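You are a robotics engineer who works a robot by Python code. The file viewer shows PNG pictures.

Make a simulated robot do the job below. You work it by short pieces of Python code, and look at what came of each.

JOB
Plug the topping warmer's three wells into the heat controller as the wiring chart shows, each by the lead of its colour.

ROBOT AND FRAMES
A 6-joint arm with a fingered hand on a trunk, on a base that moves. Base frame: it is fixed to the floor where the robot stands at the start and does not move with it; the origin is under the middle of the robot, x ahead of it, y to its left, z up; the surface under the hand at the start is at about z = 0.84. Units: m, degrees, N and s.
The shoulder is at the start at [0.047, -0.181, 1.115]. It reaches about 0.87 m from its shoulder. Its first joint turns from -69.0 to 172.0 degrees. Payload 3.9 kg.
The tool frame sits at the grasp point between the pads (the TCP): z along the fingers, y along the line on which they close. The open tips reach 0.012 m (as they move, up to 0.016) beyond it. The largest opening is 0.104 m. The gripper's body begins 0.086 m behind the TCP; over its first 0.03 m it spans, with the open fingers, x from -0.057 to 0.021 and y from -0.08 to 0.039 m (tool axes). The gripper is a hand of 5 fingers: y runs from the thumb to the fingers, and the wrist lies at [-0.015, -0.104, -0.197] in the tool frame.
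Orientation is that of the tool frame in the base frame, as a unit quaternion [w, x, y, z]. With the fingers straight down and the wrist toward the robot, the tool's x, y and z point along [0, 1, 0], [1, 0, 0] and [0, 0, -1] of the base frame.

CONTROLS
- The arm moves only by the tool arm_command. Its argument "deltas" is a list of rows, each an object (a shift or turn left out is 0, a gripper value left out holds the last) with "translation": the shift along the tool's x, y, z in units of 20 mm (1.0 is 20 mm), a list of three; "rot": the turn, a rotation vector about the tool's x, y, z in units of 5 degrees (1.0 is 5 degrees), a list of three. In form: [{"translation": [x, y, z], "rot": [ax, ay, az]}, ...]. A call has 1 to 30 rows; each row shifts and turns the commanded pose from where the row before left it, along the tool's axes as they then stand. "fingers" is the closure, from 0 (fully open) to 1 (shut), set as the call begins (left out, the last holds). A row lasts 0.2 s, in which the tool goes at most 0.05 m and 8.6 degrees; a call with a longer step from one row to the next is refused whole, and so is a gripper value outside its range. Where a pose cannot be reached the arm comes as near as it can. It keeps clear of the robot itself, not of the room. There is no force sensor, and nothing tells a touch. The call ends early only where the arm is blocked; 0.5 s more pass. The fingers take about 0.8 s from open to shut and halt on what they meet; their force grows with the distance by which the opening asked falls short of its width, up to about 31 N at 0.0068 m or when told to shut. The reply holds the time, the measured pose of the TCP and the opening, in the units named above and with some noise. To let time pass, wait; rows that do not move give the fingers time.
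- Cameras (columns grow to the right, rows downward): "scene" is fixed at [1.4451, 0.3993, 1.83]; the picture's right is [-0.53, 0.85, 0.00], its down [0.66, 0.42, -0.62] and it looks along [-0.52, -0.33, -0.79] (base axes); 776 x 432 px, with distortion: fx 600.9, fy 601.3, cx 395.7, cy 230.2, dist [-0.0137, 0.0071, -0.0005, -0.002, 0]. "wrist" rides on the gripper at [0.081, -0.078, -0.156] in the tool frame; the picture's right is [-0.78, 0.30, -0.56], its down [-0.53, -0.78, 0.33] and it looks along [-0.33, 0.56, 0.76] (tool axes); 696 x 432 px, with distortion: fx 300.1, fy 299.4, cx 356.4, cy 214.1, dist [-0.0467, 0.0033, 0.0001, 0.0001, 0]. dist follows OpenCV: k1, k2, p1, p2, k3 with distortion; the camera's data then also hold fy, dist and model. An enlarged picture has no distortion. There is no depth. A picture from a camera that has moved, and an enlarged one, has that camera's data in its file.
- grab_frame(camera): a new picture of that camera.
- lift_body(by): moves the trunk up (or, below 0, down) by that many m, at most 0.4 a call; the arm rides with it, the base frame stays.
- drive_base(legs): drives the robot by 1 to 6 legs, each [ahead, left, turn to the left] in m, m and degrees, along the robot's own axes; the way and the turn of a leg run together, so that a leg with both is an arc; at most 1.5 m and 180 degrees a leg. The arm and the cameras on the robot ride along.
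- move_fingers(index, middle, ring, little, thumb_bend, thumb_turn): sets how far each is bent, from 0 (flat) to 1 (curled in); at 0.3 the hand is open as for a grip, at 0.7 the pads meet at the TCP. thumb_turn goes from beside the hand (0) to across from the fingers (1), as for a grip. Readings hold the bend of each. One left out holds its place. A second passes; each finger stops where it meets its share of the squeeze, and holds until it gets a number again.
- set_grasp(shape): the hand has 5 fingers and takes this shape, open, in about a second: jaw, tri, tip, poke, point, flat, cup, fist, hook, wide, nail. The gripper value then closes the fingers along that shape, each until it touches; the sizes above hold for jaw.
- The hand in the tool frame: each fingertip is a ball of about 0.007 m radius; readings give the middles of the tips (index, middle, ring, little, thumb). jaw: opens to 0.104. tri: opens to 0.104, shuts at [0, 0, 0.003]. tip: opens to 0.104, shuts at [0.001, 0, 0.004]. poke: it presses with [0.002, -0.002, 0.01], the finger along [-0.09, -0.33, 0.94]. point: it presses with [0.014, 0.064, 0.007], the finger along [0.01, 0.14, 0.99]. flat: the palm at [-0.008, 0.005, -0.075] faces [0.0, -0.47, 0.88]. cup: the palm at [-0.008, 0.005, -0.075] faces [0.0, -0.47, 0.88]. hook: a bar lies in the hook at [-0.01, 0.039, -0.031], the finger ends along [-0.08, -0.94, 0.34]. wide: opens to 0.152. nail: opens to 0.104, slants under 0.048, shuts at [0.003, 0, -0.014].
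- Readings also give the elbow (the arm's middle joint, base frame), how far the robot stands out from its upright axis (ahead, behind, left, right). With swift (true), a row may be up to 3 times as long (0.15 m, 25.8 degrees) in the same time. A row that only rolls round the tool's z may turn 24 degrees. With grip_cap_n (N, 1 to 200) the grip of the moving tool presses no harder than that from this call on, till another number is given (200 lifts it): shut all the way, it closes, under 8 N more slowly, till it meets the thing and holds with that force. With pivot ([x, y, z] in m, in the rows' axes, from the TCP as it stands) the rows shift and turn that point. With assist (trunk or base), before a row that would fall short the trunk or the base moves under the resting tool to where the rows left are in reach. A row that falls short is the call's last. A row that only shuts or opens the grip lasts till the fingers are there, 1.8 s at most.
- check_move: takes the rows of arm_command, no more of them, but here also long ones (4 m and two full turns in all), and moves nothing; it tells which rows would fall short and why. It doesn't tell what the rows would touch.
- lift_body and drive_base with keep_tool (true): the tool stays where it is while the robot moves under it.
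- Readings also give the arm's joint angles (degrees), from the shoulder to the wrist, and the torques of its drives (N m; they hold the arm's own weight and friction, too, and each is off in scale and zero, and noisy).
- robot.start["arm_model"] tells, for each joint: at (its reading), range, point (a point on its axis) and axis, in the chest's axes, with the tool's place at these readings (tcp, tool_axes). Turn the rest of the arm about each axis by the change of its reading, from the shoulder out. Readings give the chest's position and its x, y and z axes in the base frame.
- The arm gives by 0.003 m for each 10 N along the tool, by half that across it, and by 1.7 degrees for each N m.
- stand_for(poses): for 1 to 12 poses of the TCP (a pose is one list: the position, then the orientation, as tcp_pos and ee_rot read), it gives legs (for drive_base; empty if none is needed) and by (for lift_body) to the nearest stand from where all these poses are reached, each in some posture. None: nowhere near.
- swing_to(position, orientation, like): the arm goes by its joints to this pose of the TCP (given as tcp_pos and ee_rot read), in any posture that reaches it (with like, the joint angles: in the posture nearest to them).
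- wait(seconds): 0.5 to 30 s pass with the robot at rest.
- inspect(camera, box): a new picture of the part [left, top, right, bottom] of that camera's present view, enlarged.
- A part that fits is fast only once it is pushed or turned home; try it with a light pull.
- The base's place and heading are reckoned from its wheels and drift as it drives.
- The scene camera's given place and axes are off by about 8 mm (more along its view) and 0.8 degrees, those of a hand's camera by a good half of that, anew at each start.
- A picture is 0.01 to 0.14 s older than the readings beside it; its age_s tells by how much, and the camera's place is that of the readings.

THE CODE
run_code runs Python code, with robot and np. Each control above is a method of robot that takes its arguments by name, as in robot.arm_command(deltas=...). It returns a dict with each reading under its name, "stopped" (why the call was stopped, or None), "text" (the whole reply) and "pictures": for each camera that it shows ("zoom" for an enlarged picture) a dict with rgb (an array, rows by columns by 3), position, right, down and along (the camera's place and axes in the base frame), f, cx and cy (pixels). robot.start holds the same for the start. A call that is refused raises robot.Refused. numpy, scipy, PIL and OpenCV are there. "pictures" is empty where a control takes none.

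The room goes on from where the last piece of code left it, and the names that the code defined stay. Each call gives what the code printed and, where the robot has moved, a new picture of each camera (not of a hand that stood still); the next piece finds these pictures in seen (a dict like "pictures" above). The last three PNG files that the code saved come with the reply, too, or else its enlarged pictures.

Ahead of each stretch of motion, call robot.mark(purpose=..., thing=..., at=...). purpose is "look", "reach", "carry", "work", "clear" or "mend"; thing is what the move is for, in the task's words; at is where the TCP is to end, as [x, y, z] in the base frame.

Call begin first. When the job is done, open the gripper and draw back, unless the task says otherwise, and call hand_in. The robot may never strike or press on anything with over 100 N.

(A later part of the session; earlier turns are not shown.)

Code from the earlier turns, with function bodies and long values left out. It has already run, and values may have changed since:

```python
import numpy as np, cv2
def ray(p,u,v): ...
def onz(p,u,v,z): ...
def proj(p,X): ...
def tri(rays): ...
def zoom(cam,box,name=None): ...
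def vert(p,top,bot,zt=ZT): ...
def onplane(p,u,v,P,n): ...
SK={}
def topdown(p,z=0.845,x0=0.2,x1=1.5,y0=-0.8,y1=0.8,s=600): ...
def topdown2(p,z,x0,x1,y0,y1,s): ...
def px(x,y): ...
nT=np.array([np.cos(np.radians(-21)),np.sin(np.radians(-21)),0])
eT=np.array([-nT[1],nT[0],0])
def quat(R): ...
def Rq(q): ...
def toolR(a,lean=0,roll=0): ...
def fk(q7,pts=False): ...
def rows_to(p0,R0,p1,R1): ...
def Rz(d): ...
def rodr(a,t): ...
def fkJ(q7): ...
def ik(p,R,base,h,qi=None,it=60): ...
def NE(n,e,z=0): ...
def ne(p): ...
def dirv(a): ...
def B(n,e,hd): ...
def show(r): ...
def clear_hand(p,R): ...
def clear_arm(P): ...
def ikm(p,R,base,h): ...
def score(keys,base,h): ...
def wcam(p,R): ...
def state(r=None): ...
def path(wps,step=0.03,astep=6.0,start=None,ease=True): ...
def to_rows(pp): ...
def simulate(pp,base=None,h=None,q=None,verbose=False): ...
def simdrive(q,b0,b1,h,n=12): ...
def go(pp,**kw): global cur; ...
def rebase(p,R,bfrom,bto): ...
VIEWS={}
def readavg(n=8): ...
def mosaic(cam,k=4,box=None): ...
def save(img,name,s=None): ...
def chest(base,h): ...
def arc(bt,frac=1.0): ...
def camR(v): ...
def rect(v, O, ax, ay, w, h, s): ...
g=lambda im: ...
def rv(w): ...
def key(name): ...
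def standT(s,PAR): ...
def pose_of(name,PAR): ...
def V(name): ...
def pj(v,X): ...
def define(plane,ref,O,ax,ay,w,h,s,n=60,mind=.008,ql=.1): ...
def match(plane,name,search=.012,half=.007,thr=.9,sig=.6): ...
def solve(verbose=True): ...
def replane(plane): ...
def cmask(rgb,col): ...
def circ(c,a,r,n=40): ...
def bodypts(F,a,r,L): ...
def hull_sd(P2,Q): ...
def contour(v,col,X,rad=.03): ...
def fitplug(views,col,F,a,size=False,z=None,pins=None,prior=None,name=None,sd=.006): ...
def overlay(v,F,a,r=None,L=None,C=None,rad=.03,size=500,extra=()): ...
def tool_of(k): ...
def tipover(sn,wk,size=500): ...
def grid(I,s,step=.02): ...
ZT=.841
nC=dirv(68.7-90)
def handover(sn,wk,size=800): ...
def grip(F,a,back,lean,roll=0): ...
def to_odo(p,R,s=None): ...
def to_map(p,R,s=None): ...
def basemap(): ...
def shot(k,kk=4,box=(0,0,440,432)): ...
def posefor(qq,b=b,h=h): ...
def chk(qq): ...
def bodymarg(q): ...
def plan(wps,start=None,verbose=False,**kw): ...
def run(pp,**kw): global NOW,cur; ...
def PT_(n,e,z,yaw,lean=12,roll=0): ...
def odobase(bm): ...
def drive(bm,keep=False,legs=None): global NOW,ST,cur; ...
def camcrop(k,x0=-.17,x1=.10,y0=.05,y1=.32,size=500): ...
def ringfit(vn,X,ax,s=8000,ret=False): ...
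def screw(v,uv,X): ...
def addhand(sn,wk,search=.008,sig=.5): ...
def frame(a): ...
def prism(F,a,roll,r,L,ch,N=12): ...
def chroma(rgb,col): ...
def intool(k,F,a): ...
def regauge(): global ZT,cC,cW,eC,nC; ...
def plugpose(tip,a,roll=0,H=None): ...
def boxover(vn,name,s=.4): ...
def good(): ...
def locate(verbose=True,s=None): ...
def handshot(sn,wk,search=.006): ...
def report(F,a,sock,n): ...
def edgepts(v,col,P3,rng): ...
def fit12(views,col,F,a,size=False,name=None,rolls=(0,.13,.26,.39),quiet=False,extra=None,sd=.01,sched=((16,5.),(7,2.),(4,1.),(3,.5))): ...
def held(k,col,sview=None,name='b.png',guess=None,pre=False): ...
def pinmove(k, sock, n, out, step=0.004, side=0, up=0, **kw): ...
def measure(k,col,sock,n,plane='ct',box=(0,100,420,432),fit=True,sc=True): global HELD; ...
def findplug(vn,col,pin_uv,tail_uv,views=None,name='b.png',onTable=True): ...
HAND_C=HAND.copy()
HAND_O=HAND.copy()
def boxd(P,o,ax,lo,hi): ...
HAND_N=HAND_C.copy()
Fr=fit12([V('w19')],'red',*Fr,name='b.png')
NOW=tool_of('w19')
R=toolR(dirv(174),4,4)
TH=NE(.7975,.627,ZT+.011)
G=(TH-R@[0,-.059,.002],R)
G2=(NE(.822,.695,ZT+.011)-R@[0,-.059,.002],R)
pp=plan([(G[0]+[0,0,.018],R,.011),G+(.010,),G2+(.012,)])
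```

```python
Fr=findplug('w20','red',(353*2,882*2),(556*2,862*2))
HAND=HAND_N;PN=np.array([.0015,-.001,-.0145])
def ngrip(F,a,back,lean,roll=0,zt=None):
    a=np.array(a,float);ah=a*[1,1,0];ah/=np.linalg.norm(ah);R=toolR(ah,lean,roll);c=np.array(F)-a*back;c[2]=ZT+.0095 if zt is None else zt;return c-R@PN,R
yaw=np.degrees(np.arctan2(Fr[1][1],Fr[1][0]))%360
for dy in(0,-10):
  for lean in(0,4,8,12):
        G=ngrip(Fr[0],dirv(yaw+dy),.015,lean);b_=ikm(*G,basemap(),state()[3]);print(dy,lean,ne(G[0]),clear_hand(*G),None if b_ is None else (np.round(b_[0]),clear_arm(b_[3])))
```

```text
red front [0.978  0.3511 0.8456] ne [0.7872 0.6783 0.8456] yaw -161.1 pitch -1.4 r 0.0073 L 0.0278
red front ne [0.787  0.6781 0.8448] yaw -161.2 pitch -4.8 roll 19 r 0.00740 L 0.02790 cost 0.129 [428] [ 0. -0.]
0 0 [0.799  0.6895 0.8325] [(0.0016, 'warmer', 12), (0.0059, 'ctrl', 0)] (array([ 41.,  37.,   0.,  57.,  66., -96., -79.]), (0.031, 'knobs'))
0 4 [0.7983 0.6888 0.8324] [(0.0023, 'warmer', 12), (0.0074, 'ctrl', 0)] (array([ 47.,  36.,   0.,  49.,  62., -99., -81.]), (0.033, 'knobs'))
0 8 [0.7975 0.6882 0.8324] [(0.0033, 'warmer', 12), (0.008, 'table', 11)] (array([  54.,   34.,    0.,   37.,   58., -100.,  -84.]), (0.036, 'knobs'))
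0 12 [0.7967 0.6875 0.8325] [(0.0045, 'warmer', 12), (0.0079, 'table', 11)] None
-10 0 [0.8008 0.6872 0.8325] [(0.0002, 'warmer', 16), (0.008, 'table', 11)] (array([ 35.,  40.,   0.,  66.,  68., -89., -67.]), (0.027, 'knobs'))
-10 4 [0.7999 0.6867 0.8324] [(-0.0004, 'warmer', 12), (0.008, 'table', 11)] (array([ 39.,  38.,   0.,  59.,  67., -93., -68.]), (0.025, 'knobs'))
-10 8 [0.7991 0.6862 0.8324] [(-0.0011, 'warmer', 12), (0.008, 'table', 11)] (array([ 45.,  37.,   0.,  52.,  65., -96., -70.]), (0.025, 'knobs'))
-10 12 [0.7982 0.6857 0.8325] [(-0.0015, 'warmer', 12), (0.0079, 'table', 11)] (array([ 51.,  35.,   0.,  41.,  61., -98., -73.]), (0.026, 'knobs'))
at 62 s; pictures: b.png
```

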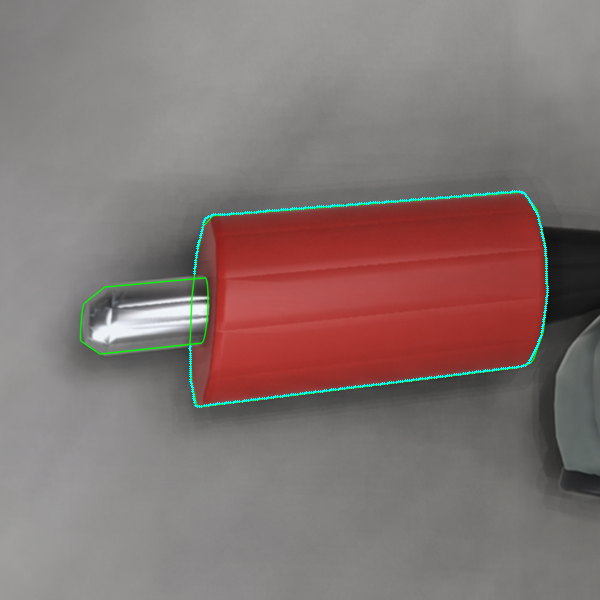

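```python
NOW=tool_of('w20')
run(plan([(NOW[0]+[0,0,.018]-.002*eT,NOW[1],.018)]))
G=ngrip(Fr[0],dirv(198),.0155,4);G=(G[0]+.002*G[1][:,1],G[1])
pp=plan([(G[0]+[0,0,.034]+.02*eT,toolR(dirv(190),4),.02),(G[0]+[0,0,.016],G[1],.015)])
run(pp,fingers=.74)
shot('w21',5,(0,0,440,400));shot('w21b',6,(300,215,420,340));match('ct','w21',search=.004,half=.006,thr=.9);handshot('s21','w21');locate()
print((tool_of('w21')[0]-NOW[0])*1000);Fr=fit12([V('w21b')],'red',*Fr,name='b.png');intool('w21',*Fr);save(VIEWS['w21b'],'a.png');save(VIEWS['s21'],'c.png')
```

```text
rows 2 err,marg,arm,hand,dq [0, 30, (0.045, 'ctrl', 0), (0.0276, 'table', 11, 0), 2] end q [ 44.  35.  61.  62. -85. -53.]
check: every row is in reach
{'stopped': None, 'time_s': 65.2, 'tcp_pos': [1.0237, 0.4187, 0.8735], 'ee_rot': [-0.033, 0.047, 0.998, 0.035], 'opening': 0.0977, 'bend': [0.31, 0.93, 0.95, 0.96, 0.34, 0.97], 'joint angles': [42.3, 35.4, 0.0, 64.5, 62.5, -85.2, -50.3], 'robot x, y, heading': [0.3206, 0.328, 43.9], 'chest position': [0.3143, 0.3118, 1.2214]}
tips [[0.0, 0.0578, 0.0034], [-0.0095, -0.0037, -0.0473], [-0.0246, -0.0072, -0.0559], [-0.0363, -0.0078, -0.0616], [0.0003, -0.0593, 0.0019]]
torques [11.14, 10.44, -0.68, 6.59, -0.1, 0.32, -0.03]
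miss mm [-1.9806 -0.04    0.1345] [ 0.2112  0.042  -0.0132]
rows 5 err,marg,arm,hand,dq [0, 15, (0.046, 'knobs', 5), (0.0039, 'warmer', 12, 5), 6] end q [  46.   36.   53.   64. -100.  -77.]
check: every row is in reach
{'stopped': None, 'time_s': 66.7, 'tcp_pos': [0.9936, 0.3681, 0.8481], 'ee_rot': [-0.032, -0.158, 0.987, -0.002], 'opening': 0.0298, 'bend': [0.7, 0.93, 0.95, 0.96, 0.5, 1.0], 'joint angles': [43.3, 37.1, 0.0, 58.1, 66.0, -99.4, -74.3], 'robot x, y, heading': [0.3206, 0.328, 43.9], 'chest position': [0.3145, 0.3117, 1.2214]}
tips [[0.0019, 0.0209, -0.0132], [-0.0095, -0.0037, -0.0473], [-0.0246, -0.0072, -0.0559], [-0.0363, -0.0078, -0.0616], [0.0019, -0.0226, -0.015]]
torques [10.56, 11.44, -0.71, 6.68, -0.12, 0.11, 0.07]
miss mm [-1.1967  1.2285 -0.662 ] [ 0.495  -0.2007 -0.0937]
ct w21 24 of 24 shift mm [ 1.4 -0.4]
{'s16': [0.1, 0.2, 0.1], 's17': [0.1, 0.1, 0.2], 's18': [0.2, 0.2, 0.2, 0.3], 's20': [0.2, 0.1, 0.1, 0.1], 's21': [0.3, 0.2, 0.9, 0.6]} stand [-3.12, -7.71, -0.42, 0.06, 0.03, -0.27] noise [-0.94, 0.72, -0.12, 0.2, -0.11, 0.1]
[-0.0605  0.9614 -1.3192]
red front ne [0.7877 0.6764 0.8447] yaw -165.8 pitch -7.7 roll 4 r 0.00740 L 0.02790 cost 0.200 [290] [ 0. -0.]
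   w21 in tool: pin tip [25.8079 -5.1487  5.4105] centre [ 2.9337 -6.6211  0.7028] lean 11.6 yaw 3.6 tips mid [  1.9   -0.85 -14.1 ]
at 67 s; pictures: scene, wrist, b.png, a.png, c.png
```

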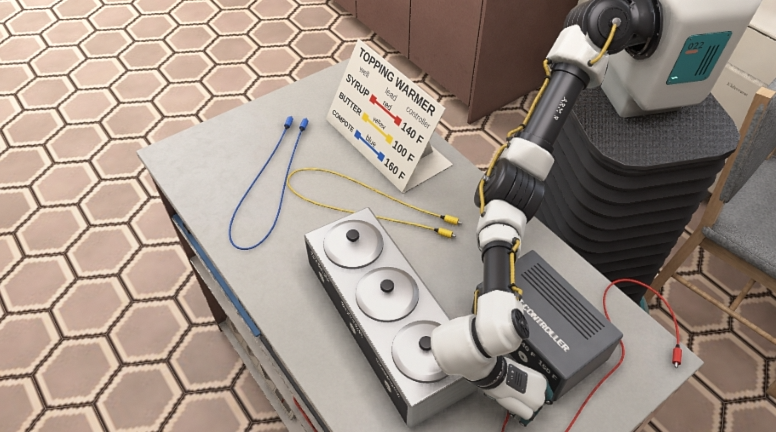

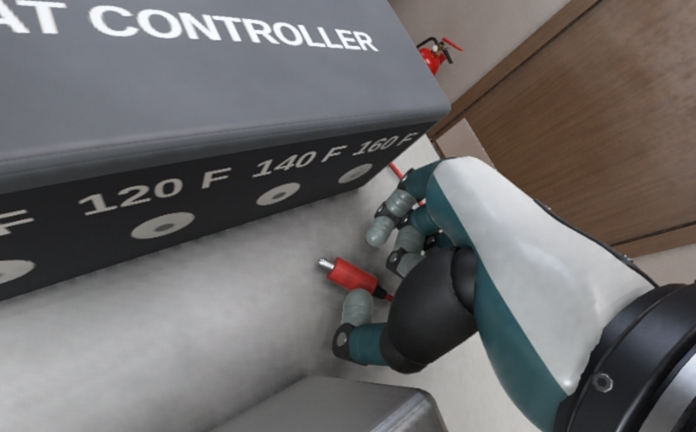

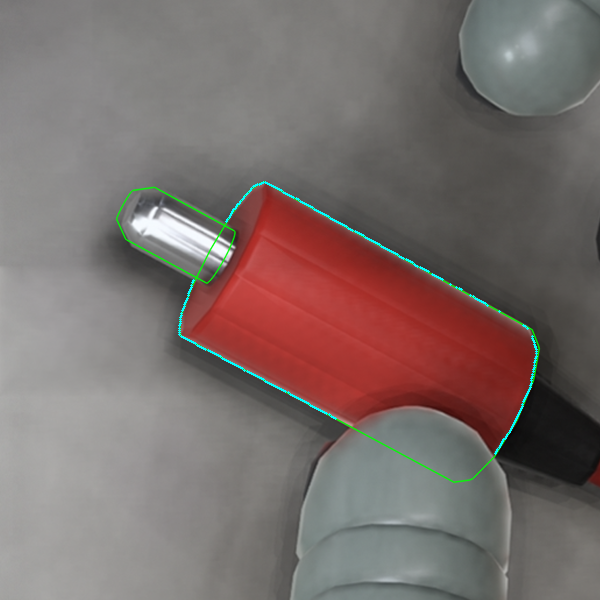

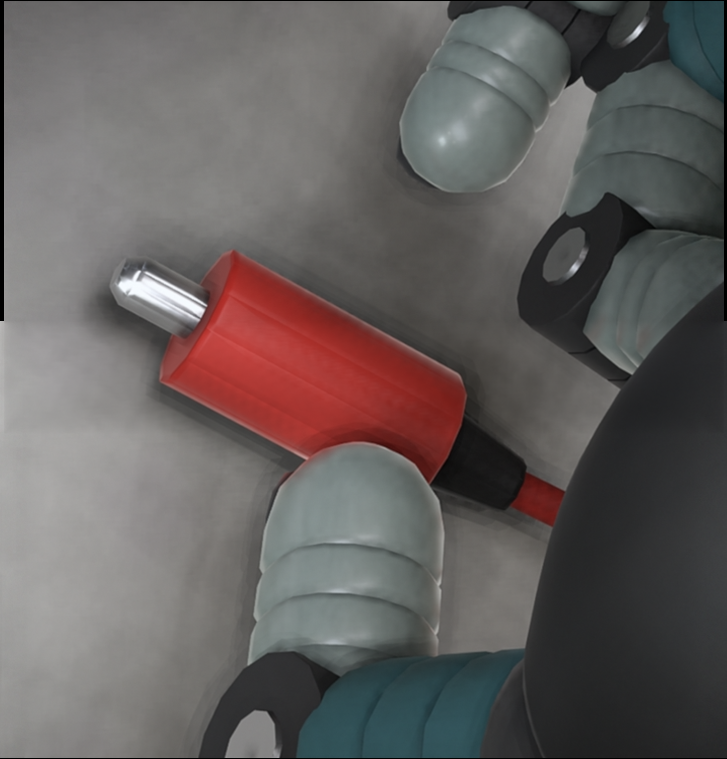

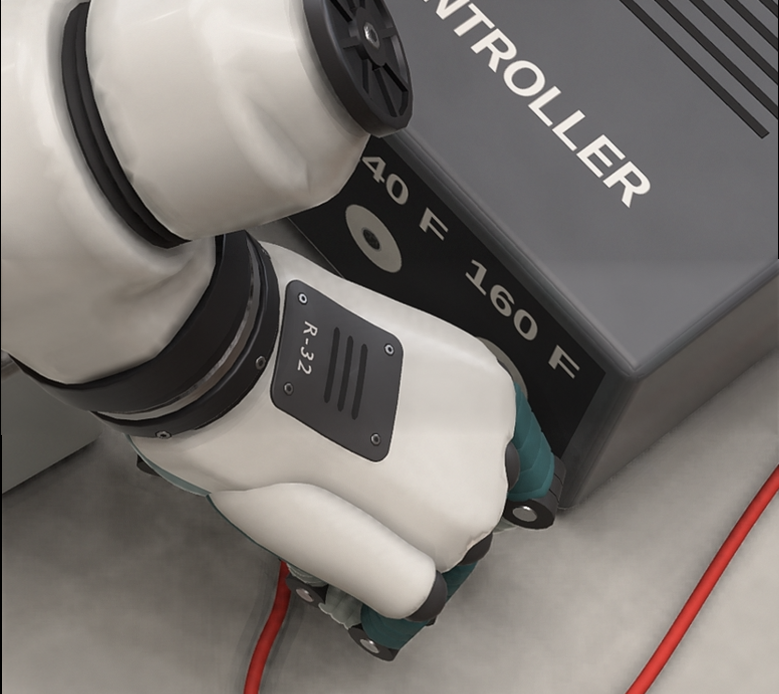

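```python
NOW=tool_of('w21');R=NOW[1]
tgt=NOW[0]-.0025*R[:,1]-.0005*R[:,0];tgt[2]=ZT+.0082-.0141
pp=plan([(tgt*[1,1,0]+[0,0,NOW[0][2]-.007],R,.007),(tgt,R,.005)])
run(pp)
shot('w22b',6,(300,215,420,340));shot('w22',5,(100,0,440,200));match('ct','w22',search=.004,half=.006,thr=.9);locate()
print((tool_of('w22')[0]-NOW[0])*1000);Fr=fit12([V('w22b')],'red',*Fr,name='b.png');HELD=intool('w22',*Fr);save(VIEWS['w22b'],'a.png')
```

```text
rows 3 err,marg,arm,hand,dq [np.float64(0.0001), 16, (0.03, 'knobs', 3), (0.0022, 'warmer', 12, 2), 2] end q [ 47.  36.  49.  63. -98. -81.]
check: every row is in reach
{'stopped': None, 'time_s': 67.9, 'tcp_pos': [0.996, 0.3642, 0.8332], 'ee_rot': [-0.033, -0.158, 0.987, -0.002], 'opening': 0.0275, 'bend': [0.71, 0.93, 0.95, 0.96, 0.5, 1.0], 'joint angles': [44.1, 36.3, 0.0, 54.2, 64.7, -98.0, -77.1], 'robot x, y, heading': [0.3206, 0.328, 43.9], 'chest position': [0.3144, 0.3118, 1.2214]}
tips [[0.0018, 0.0206, -0.0147], [-0.0095, -0.0037, -0.0473], [-0.0246, -0.0072, -0.0559], [-0.0363, -0.0078, -0.0616], [0.0023, -0.0211, -0.0147]]
torques [11.17, 11.19, -0.8, 7.16, -0.03, 0.16, -0.05]
miss mm [-0.084  -1.4735  1.184 ] [-0.0384 -0.1089 -0.0381]
ct w22 2 of 2 shift mm [-1.6  1.1]
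{'s16': [0.1, 0.2, 0.1], 's17': [0.1, 0.1, 0.2], 's18': [0.2, 0.2, 0.2, 0.3], 's20': [0.2, 0.1, 0.1, 0.1], 's21': [0.3, 0.2, 0.9, 0.6]} stand [-3.12, -7.67, -0.39, 0.06, 0.03, -0.26] noise [0.48, -0.43, -0.09, 0.05, 0.03, -0.0]
[0.7091 0.6202 0.2416]
red front ne [0.7874 0.6765 0.8449] yaw -166.9 pitch -9.4 roll 2 r 0.00740 L 0.02790 cost 0.313 [342] [ 0.1 -0. ]
   w22 in tool: pin tip [28.215  -2.5548 -9.7109] centre [  5.5125  -4.452  -15.0548] lean 13.2 yaw 4.7 tips mid [  2.05  -0.25 -14.7 ]
at 68 s; pictures: scene, wrist, b.png, a.png
```

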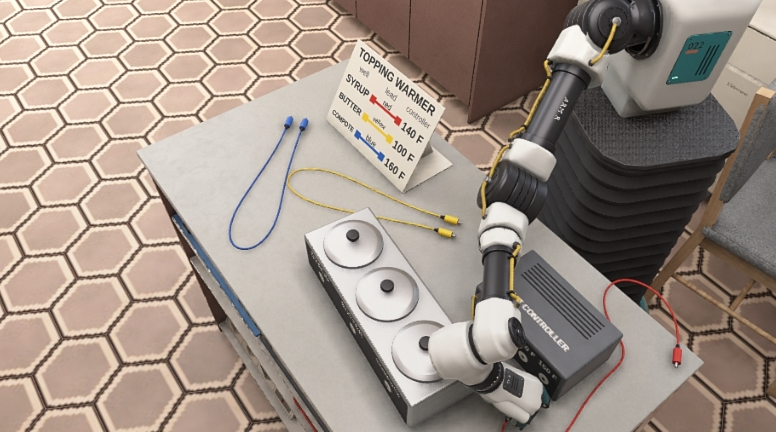

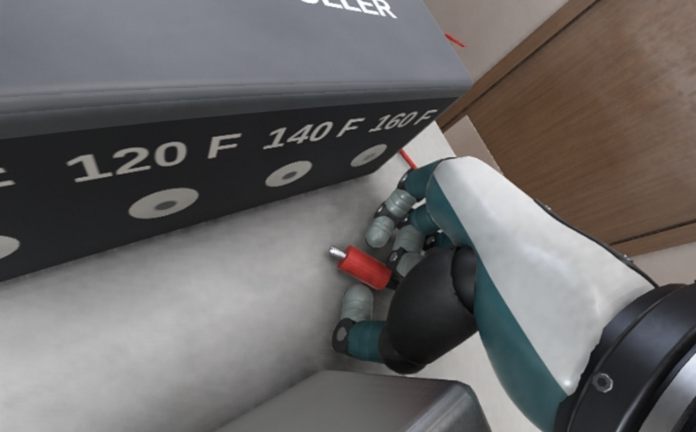

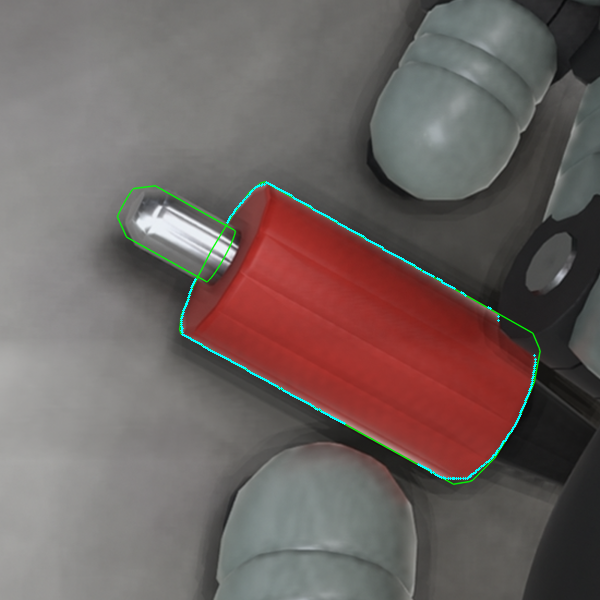

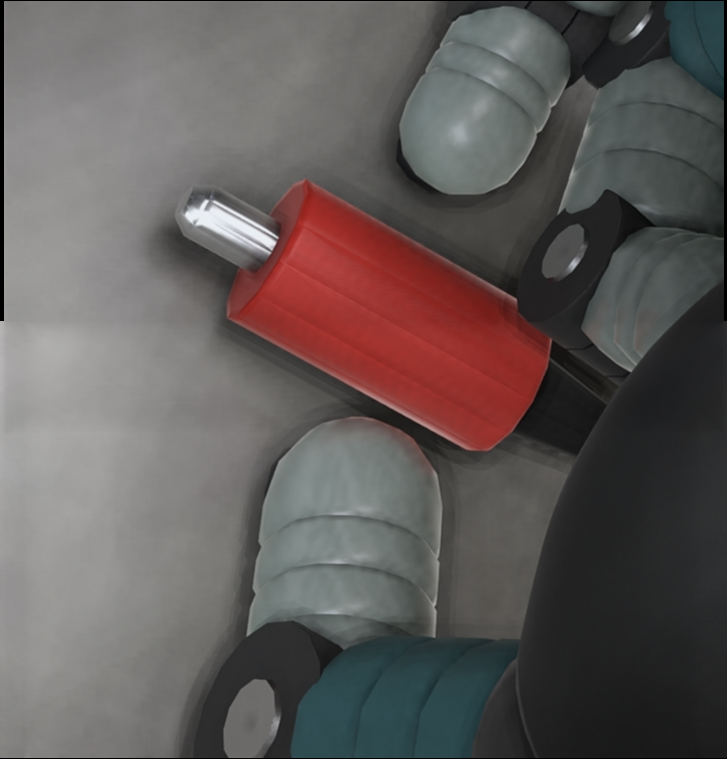

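```python
run([NOW,NOW],fingers=1.0,grip_cap_n=5)
shot('w23b',6,(300,215,420,340));shot('w23',5,(100,0,440,200));locate(False)
HELD=held('w23b','red');save(VIEWS['w23b'],'a.png')
```

```text
{'stopped': None, 'time_s': 69.5, 'tcp_pos': [0.9961, 0.3642, 0.8334], 'ee_rot': [-0.032, -0.158, 0.987, -0.002], 'opening': 0.0098, 'bend': [0.74, 0.96, 0.99, 0.99, 0.5, 1.0], 'joint angles': [44.1, 36.3, 0.0, 54.2, 64.7, -97.9, -77.1], 'robot x, y, heading': [0.3206, 0.328, 43.9], 'chest position': [0.3144, 0.3117, 1.2214]}
tips [[0.0026, 0.0111, -0.0125], [-0.0092, -0.0038, -0.0516], [-0.0251, -0.0071, -0.0611], [-0.0358, -0.008, -0.0655], [0.0024, -0.0141, -0.0155]]
torques [10.85, 11.11, -0.42, 6.63, -0.11, 0.05, -0.02]
miss mm [ 0.0169 -1.4221  1.4242] [-0.0176 -0.2223 -0.0358]
red front ne [0.7864 0.6778 0.8439] yaw -164.0 pitch -6.8 roll 4 r 0.00740 L 0.02790 cost 0.254 [299] [ 0. -0.]
   w23b in tool: pin tip [28.2084 -0.8002 -9.4193] centre [  5.2129  -1.5463 -13.6868] lean 10.5 yaw 1.8 tips mid [  2.5  -1.5 -14. ]
at 69 s; pictures: scene, wrist, b.png, a.png
```

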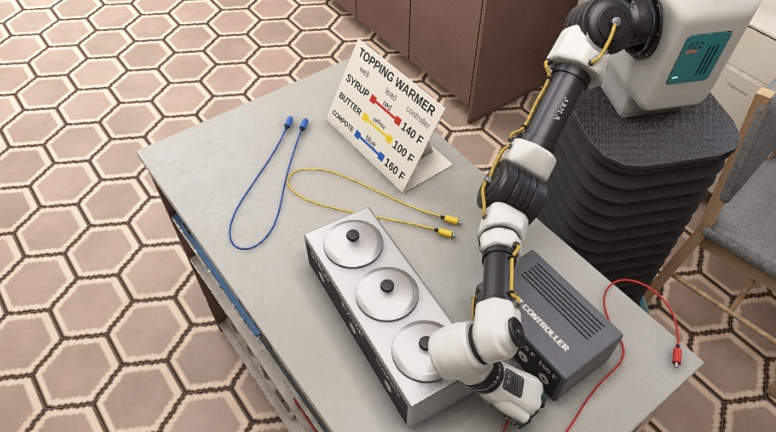

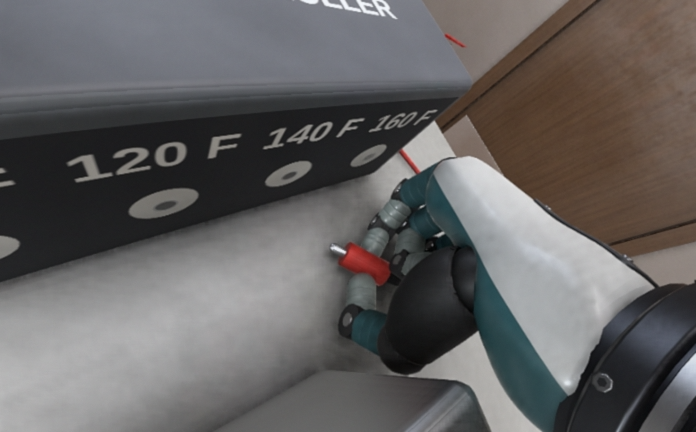

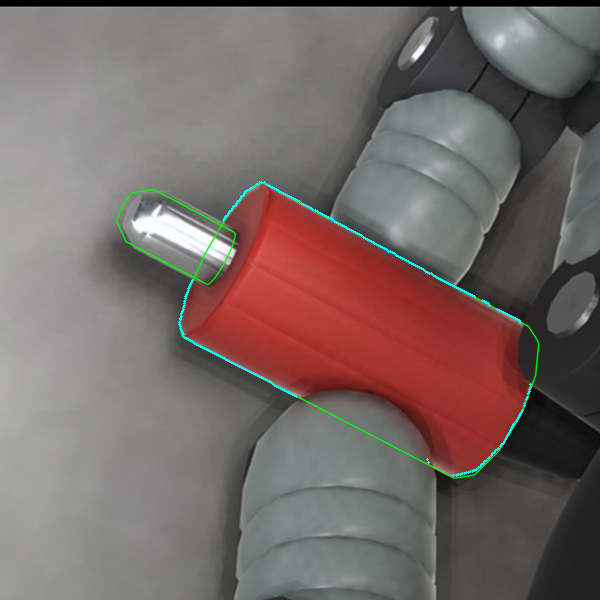

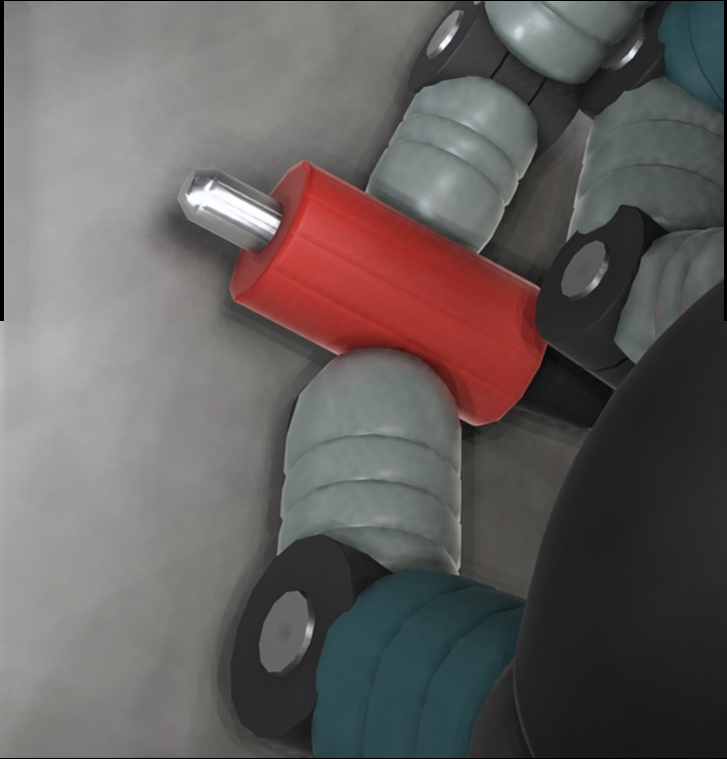

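```python
R=NOW[1];pp=[NOW,NOW,NOW]+[(NOW[0]+[0,0,.008*i],R) for i in(1,2,3)]
run(pp,fingers=1.0,grip_cap_n=18)
shot('w24b',6,(300,215,420,340));shot('w24',5,(0,0,440,260));match('ct','w24',search=.004,half=.006,thr=.9);locate(False)
HELD=held('w24b','red');save(np.hstack([camcrop(k,-.1,.2,0,.3) for k in('w23b','w24b')]),'a.png')
```

```text
{'stopped': None, 'time_s': 71.0, 'tcp_pos': [0.9951, 0.3656, 0.8567], 'ee_rot': [-0.033, -0.157, 0.987, -0.003], 'opening': 0.0, 'bend': [0.77, 1.0, 1.0, 1.0, 1.0, 1.0], 'joint angles': [43.7, 37.6, 0.0, 58.8, 66.4, -100.2, -73.4], 'robot x, y, heading': [0.3206, 0.328, 43.9], 'chest position': [0.3136, 0.3122, 1.2215]}
tips [[0.0041, 0.0029, -0.0156], [-0.0091, -0.0015, -0.0572], [-0.0246, -0.0039, -0.0657], [-0.0373, -0.0046, -0.0706], [0.0019, -0.0072, -0.0167]]
torques [11.42, 9.79, -0.67, 6.8, -0.13, 0.04, 0.0]
miss mm [-0.9632 -0.0427  0.7263] [-0.1523 -0.1269 -0.145 ]
ct w24 25 of 25 shift mm [ 0.6 -0. ]
red front ne [0.786  0.6783 0.8689] yaw -164.1 pitch -6.8 roll 0 r 0.00740 L 0.02790 cost 20.000 [0] [0. 0.]
   w24b in tool: pin tip [28.2084 -0.8002 -9.4193] centre [  5.2129  -1.5463 -13.6868] lean 10.5 yaw 1.8 tips mid [  3.    -2.15 -16.15]
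at 71 s; pictures: scene, wrist, b.png, a.png
```

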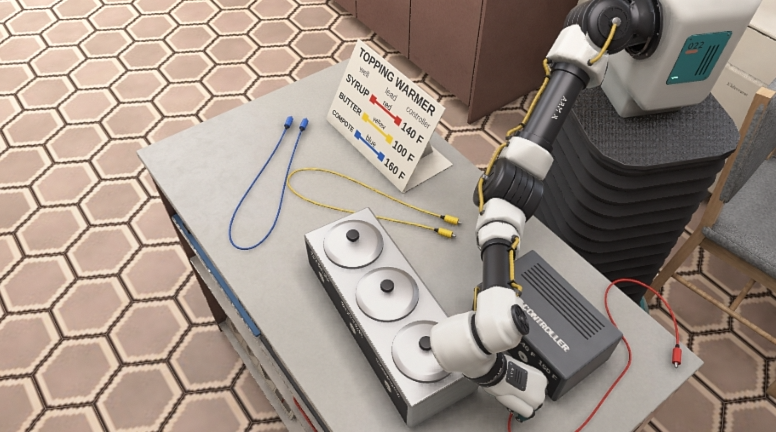

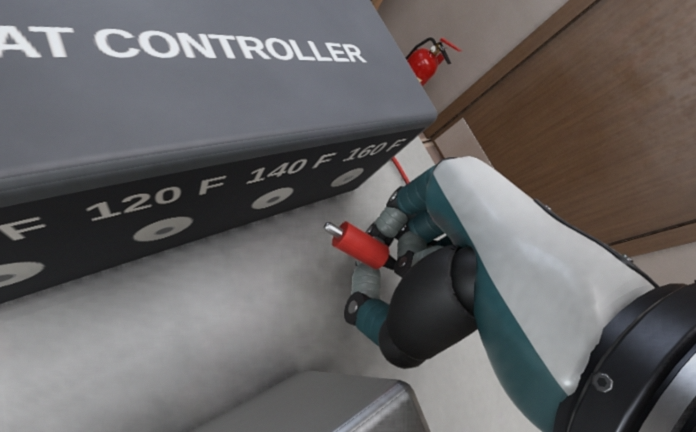

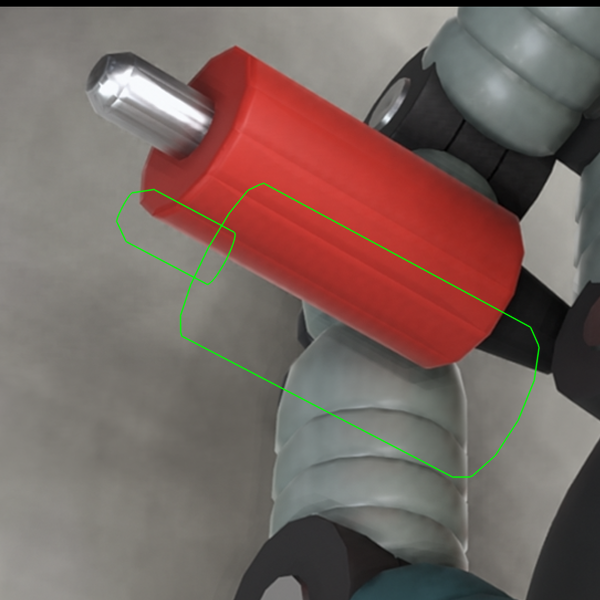

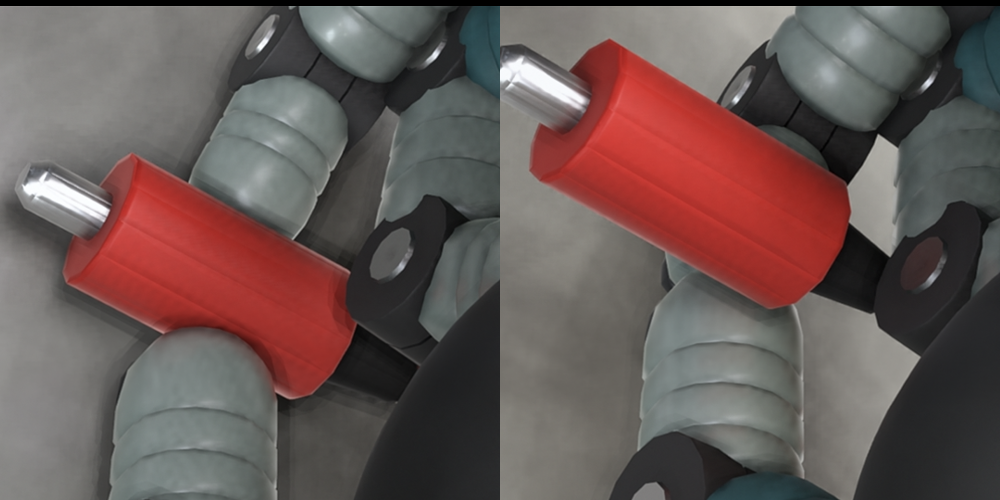

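```python
NOW=tool_of('w24');R=toolR(dirv(194),5)
tgt=tool_of('w23')[0]+.006*eT+.002*nT+[0,0,.001]
run(plan([(tgt,R,.012)]))
run([NOW,NOW,NOW],fingers=.70,grip_cap_n=5)
shot('w25b',6,(290,205,420,340));shot('w25',5,(0,0,440,260));match('ct','w25',search=.004,half=.006,thr=.9);locate(False)
save(VIEWS['w25b'],'a.png');HELD=held('w25b','red',pre=True)
```

```text
rows 3 err,marg,arm,hand,dq [0, 15, (0.034, 'knobs', 3), (0.0031, 'warmer', 12, 0), 2] end q [ 48.  35.  47.  62. -96. -77.]
check: every row is in reach
{'stopped': None, 'time_s': 72.3, 'tcp_pos': [0.9976, 0.3708, 0.8326], 'ee_rot': [-0.045, -0.125, 0.991, -0.007], 'opening': 0.0, 'bend': [0.77, 1.0, 1.0, 1.0, 0.5, 1.0], 'joint angles': [44.6, 35.8, 0.0, 53.8, 63.4, -96.8, -73.3], 'robot x, y, heading': [0.3206, 0.328, 43.9], 'chest position': [0.3137, 0.3124, 1.2215]}
tips [[0.0054, 0.003, -0.0136], [-0.0091, -0.0015, -0.0572], [-0.0246, -0.0039, -0.0657], [-0.0373, -0.0046, -0.0706], [0.0022, -0.007, -0.0153]]
torques [11.07, 10.87, -0.81, 7.15, -0.06, 0.12, 0.0]
miss mm [-3.2641  0.2259 -0.2961] [-0.1369  0.2061  0.1178]
{'stopped': None, 'time_s': 73.4, 'tcp_pos': [0.9977, 0.3708, 0.8328], 'ee_rot': [-0.044, -0.124, 0.991, -0.007], 'opening': 0.0316, 'bend': [0.7, 0.93, 0.96, 0.96, 0.5, 1.0], 'joint angles': [44.6, 35.8, 0.0, 53.7, 63.4, -96.8, -73.3], 'robot x, y, heading': [0.3206, 0.328, 43.9], 'chest position': [0.3137, 0.3124, 1.2215]}
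tips [[0.0024, 0.0231, -0.014], [-0.0096, -0.0028, -0.0477], [-0.0247, -0.0067, -0.0558], [-0.0371, -0.0083, -0.0613], [0.0016, -0.0239, -0.0149]]
torques [11.16, 10.02, -0.52, 6.96, -0.05, 0.04, -0.07]
miss mm [-3.164   0.2253 -0.0962] [-0.1283  0.0919  0.0048]
ct w25 2 of 2 shift mm [ 2.8 -1.9]
red front [0.9681 0.3516 0.8468] ne [0.7778 0.6752 0.8468] yaw -161.9 pitch -6.1 r 0.0073 L 0.0278
red front ne [0.7776 0.6758 0.8455] yaw -163.0 pitch -8.2 roll 4 r 0.00740 L 0.02790 cost 0.202 [429] [ 0. -0.]
   w25b in tool: pin tip [40.333  -1.9733 -7.7295] centre [ 17.6014  -0.7788 -13.1522] lean 13.4 yaw -2.9 tips mid [  2.    -0.4  -14.45]
at 73 s; pictures: scene, wrist, a.png, b.png
```

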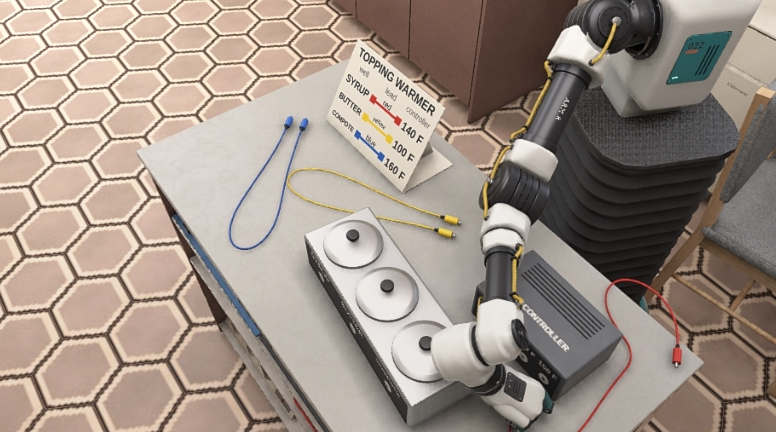

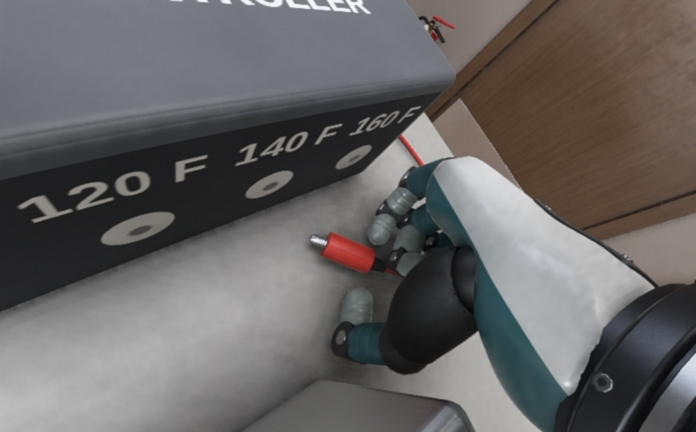

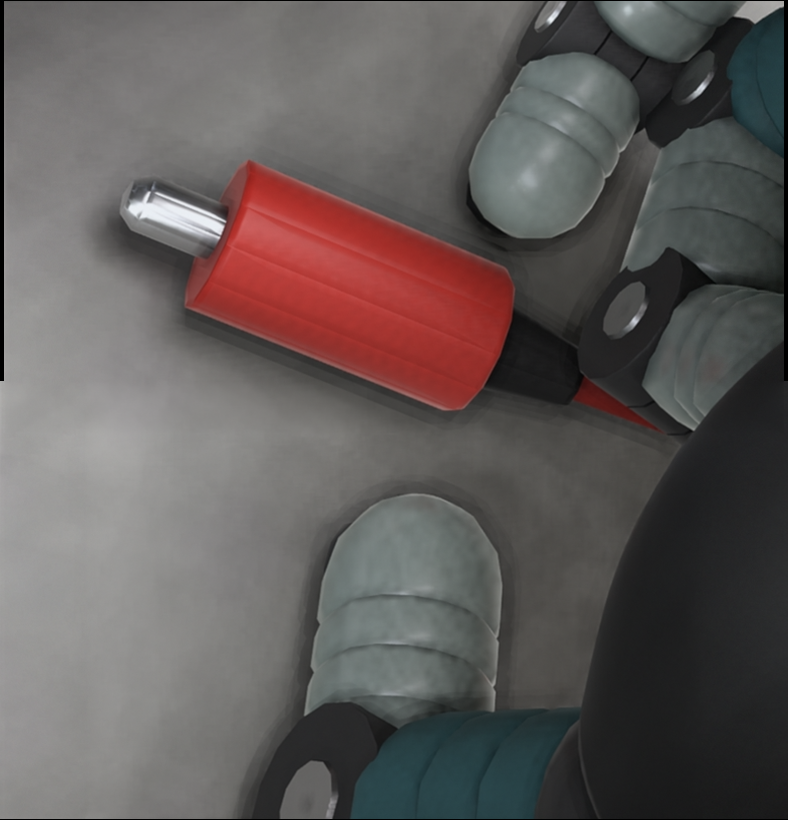

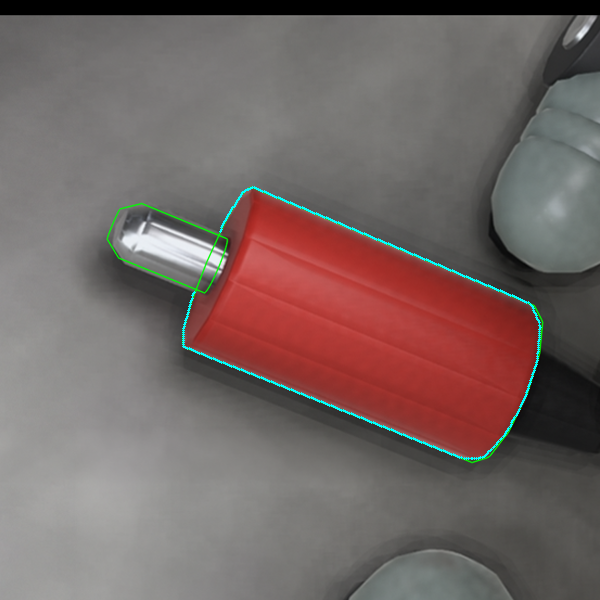

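```python
NOW=tool_of('w25');Fr=(NOW[0]+NOW[1]@HELD[0],NOW[1]@HELD[1])
for yw in(188,192,196):
    G=ngrip(Fr[0],dirv(yw),.018,5,zt=ZT+.0082);print(yw,clear_hand(*G))
G=ngrip(Fr[0],dirv(192),.018,5,zt=ZT+.0082);G=(G[0]-.001*G[1][:,1],G[1])
run(plan([((G[0]+NOW[0])/2+[0,0,.003],G[1],.006),G+(.004,)]),fingers=.75,grip_cap_n=5)
shot('w26b',6,(300,215,420,340));shot('w26',5,(0,0,440,260));locate(False)
p,R=tool_of('w26');print((p-NOW[0])*1000);Fr=fit12([V('w26b')],'red',*Fr,name='b.png');HELD=intool('w26',*Fr)
```

```text
188 [(-0.0014, 'warmer', 16), (0.0067, 'table', 11)]
192 [(0.0011, 'warmer', 16), (0.0067, 'table', 11)]
196 [(0.0031, 'ctrl', 0), (0.004, 'warmer', 16)]
rows 3 err,marg,arm,hand,dq [np.float64(0.0001), 19, (0.026, 'knobs', 3), (0.0007, 'warmer', 16, 3), 6] end q [ 41.  37.  58.  66. -95. -71.]
check: every row is in reach
{'stopped': None, 'time_s': 74.4, 'tcp_pos': [0.9883, 0.3648, 0.8326], 'ee_rot': [-0.043, -0.107, 0.993, -0.002], 'opening': 0.0251, 'bend': [0.71, 0.93, 0.95, 0.96, 0.5, 1.0], 'joint angles': [38.8, 37.9, 0.0, 61.5, 67.7, -94.9, -68.3], 'robot x, y, heading': [0.3206, 0.328, 43.9], 'chest position': [0.3131, 0.3121, 1.2216]}
tips [[0.0015, 0.0192, -0.0145], [-0.008, -0.0035, -0.0475], [-0.0247, -0.0067, -0.0558], [-0.0359, -0.0081, -0.0618], [0.0017, -0.0198, -0.0148]]
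torques [10.22, 10.26, -0.43, 5.69, -0.29, 0.13, -0.03]
miss mm [-0.5169  0.6555  1.0465] [0.3653 0.0213 0.0173]
[1.9922 0.6801 1.5681]
red front ne [0.7778 0.6757 0.8467] yaw -162.6 pitch -7.3 roll 4 r 0.00740 L 0.02790 cost 0.274 [361] [ 0. -0.]
   w26 in tool: pin tip [ 30.4317  -1.3315 -10.2063] centre [  7.6666   0.8884 -15.1443] lean 12.2 yaw -5.4 tips mid [  1.6   -0.3  -14.65]
at 75 s; pictures: scene, wrist, b.png
```

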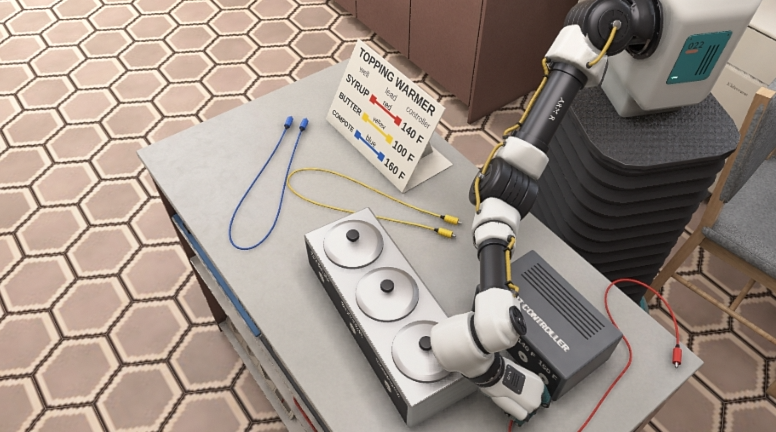

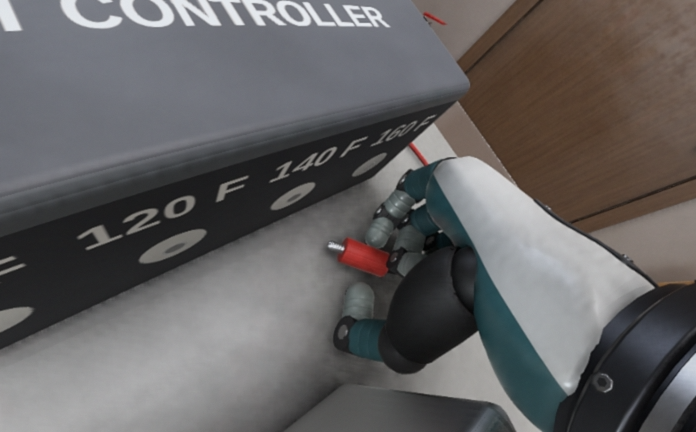

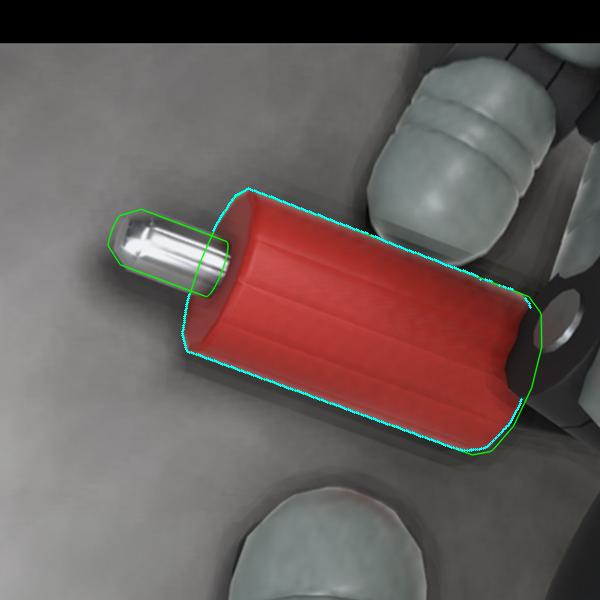

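```python
R=NOW[1];pp=[NOW,NOW]+[(NOW[0]+[0,0,.008*i],R) for i in(1,2,3,4)]
run(pp,fingers=1.0,grip_cap_n=5)
shot('w27b',6,(290,205,420,340));shot('w27',5,(0,0,440,260));match('ct','w27',search=.004,half=.006,thr=.9);locate(False)
HELD=held('w27b','red',pre=True);save(np.hstack([camcrop(k,-.1,.2,0,.3) for k in('w26b','w27b')]),'a.png')
```

```text
{'stopped': None, 'time_s': 76.2, 'tcp_pos': [0.9871, 0.3641, 0.8629], 'ee_rot': [-0.043, -0.107, 0.993, -0.002], 'opening': 0.0101, 'bend': [0.74, 0.97, 0.99, 1.0, 0.5, 1.0], 'joint angles': [38.5, 39.9, 0.0, 66.8, 70.0, -97.5, -63.8], 'robot x, y, heading': [0.3206, 0.328, 43.9], 'chest position': [0.3135, 0.3122, 1.2215]}
tips [[0.0032, 0.011, -0.0139], [-0.0084, -0.0026, -0.0532], [-0.0251, -0.0061, -0.0614], [-0.0366, -0.0081, -0.0668], [0.0033, -0.014, -0.016]]
torques [10.8, 12.02, -0.81, 6.33, -0.1, 0.12, -0.01]
miss mm [-1.704  -0.0689 -0.6536] [0.3653 0.0213 0.0173]
ct w27 26 of 26 shift mm [-0.2  0.2]
red front [0.9664 0.3502 0.8741] ne [0.7767 0.6732 0.8741] yaw -164.5 pitch -6.3 r 0.0073 L 0.0278
red front ne [0.7767 0.674  0.8727] yaw -164.0 pitch -6.1 roll 2 r 0.00740 L 0.02790 cost 0.236 [289] [ 0. -0.]
   w27b in tool: pin tip [29.3741 -2.6947 -7.1959] centre [  6.4715  -1.0652 -11.7095] lean 11.1 yaw -4.0 tips mid [  3.25  -1.5  -14.95]
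at 76 s; pictures: scene, wrist, b.png, a.png
```

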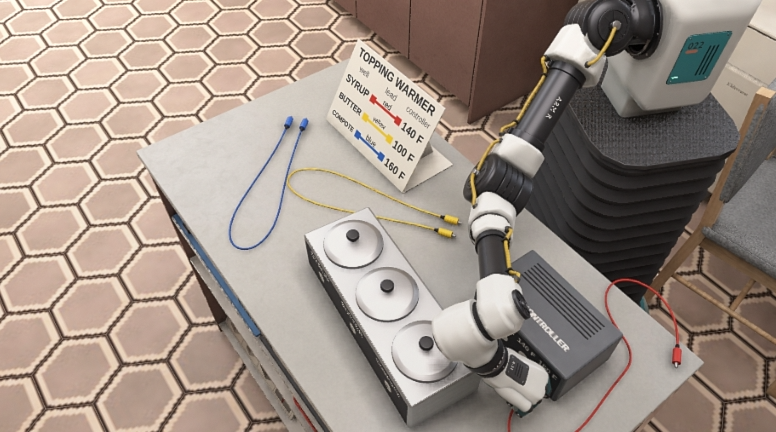

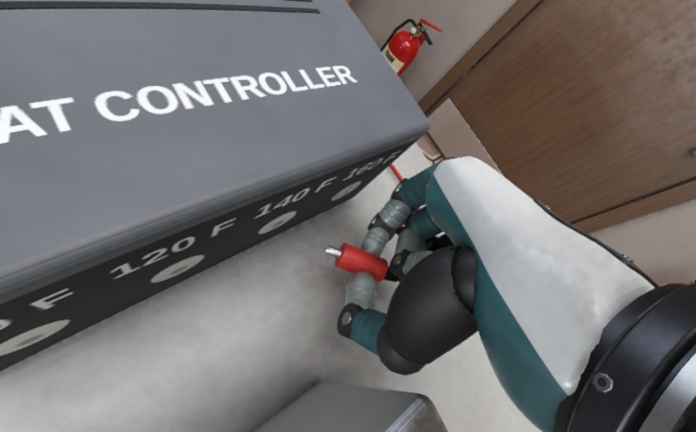

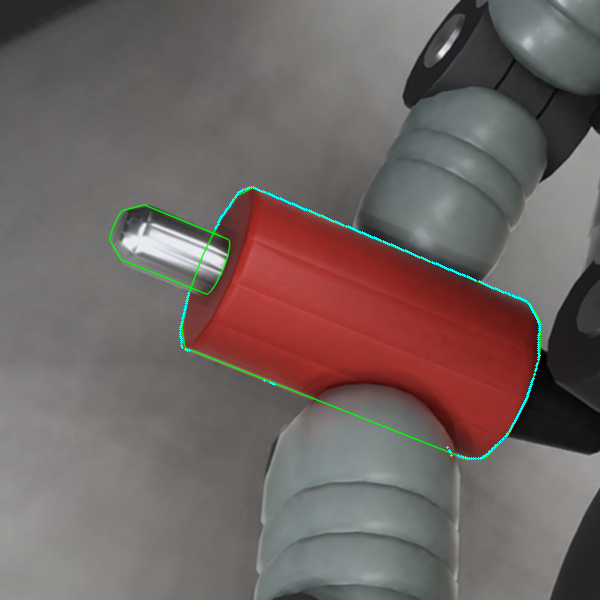

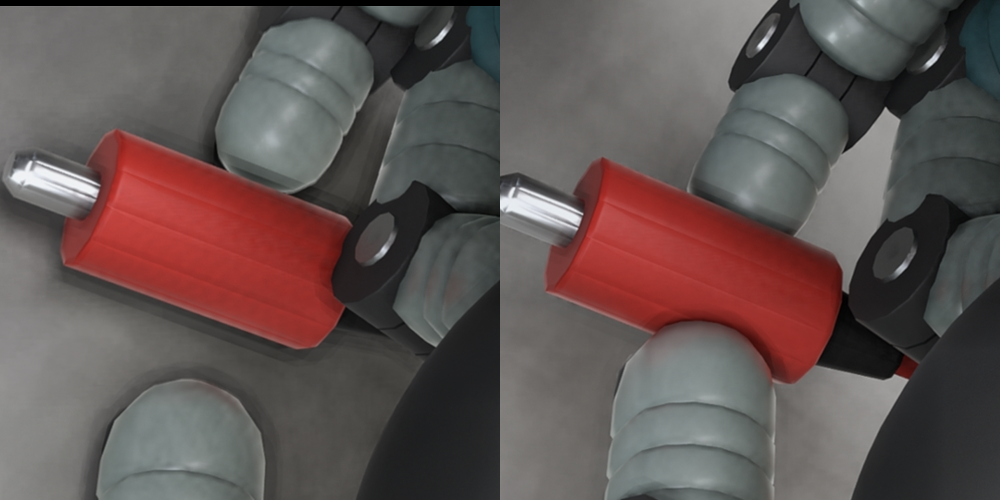

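```python
HAND_H=HAND_N.copy();HAND_H[0]=[0.008,0.04,-0.040,.009];HAND_H[1]=[0.005,0.026,-0.022,.008];HAND_H[2]=[0.01,0.032,-0.062,.010];HAND_H[11]=[0.003,-0.033,-0.02,.010];HAND_H[12]=[0.003,-0.039,-0.045,.012];HAND_H[13]=[0.002,-0.039,-0.07,.016];HAND=HAND_H
NOW=tool_of('w27');T=plugpose(SK['140']+.008*nC,-nC,0)
robot.mark(purpose='carry',thing='red lead plug to 140 F',at=[float(x) for x in T[0]])
pp=plan([T+(.008,)],astep=5);print(clear_hand(*plugpose(SK['140']-.011*nC,-nC,0)))
run(pp)
H=measure('w28','red',SK['140'],nC)
```

```text
rows 8 err,marg,arm,hand,dq [0, 17, (0.041, 'sign', 8), (0.0023, 'warmer', 9, 8), 6] end q [ 13.  55.  91.  78. -69. -19.]
check: every row is in reach
[(0.0057, 'ctrl', 11), (0.0117, 'warmer', 10)]
{'stopped': None, 'time_s': 78.3, 'tcp_pos': [0.9645, 0.3375, 0.8676], 'ee_rot': [-0.094, 0.211, 0.973, 0.017], 'opening': 0.0098, 'bend': [0.74, 1.0, 1.0, 1.0, 0.5, 1.0], 'joint angles': [12.0, 55.6, 0.0, 93.3, 76.9, -69.2, -16.9], 'robot x, y, heading': [0.3206, 0.3282, 44.0], 'chest position': [0.3126, 0.3129, 1.2216]}
tips [[0.003, 0.0118, -0.0132], [-0.0086, -0.003, -0.0574], [-0.0256, -0.0051, -0.0635], [-0.0368, -0.0047, -0.0706], [0.0024, -0.0137, -0.0152]]
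torques [6.52, 19.84, -0.59, 3.46, -0.93, -0.02, 0.03]
miss mm [-0.7248  2.3924  2.9192] [-0.3569  0.0185  0.6708]
ct w28 23 of 23 shift mm [ 0.7 -0.1]
{'s17': [0.1, 0.1, 0.2], 's18': [0.2, 0.2, 0.2, 0.3], 's20': [0.2, 0.1, 0.1, 0.1], 's21': [0.3, 0.2, 0.8, 0.6], 's28': [0.1, 0.0, 0.2]} stand [-3.18, -7.77, -0.51, 0.07, 0.03, -0.27] noise [-0.3, 0.59, 0.12, -0.02, 0.08, 0.07]
tool vs commanded [0.1928 3.3875 1.4084]
if unmoved in hand:
PIN TIP vs socket: out 6.93 side 3.01 up 1.37 mm; yaw 0.6 pitch -0.1
red front ne [0.7623 0.6522 0.8781] yaw 161.5 pitch 0.2 roll 3 r 0.00740 L 0.02790 cost 0.254 [316] [ 0. -0.]
   w28b in tool: pin tip [28.8504 -3.5248 -7.1139] centre [  6.0052  -0.9969 -11.5031] lean 10.9 yaw -6.2 tips mid [  2.7   -0.95 -14.2 ]
PIN TIP vs socket: out 7.38 side 2.15 up 1.19 mm; yaw 2.8 pitch 0.2
at 78 s; pictures: scene, wrist, b.png
```

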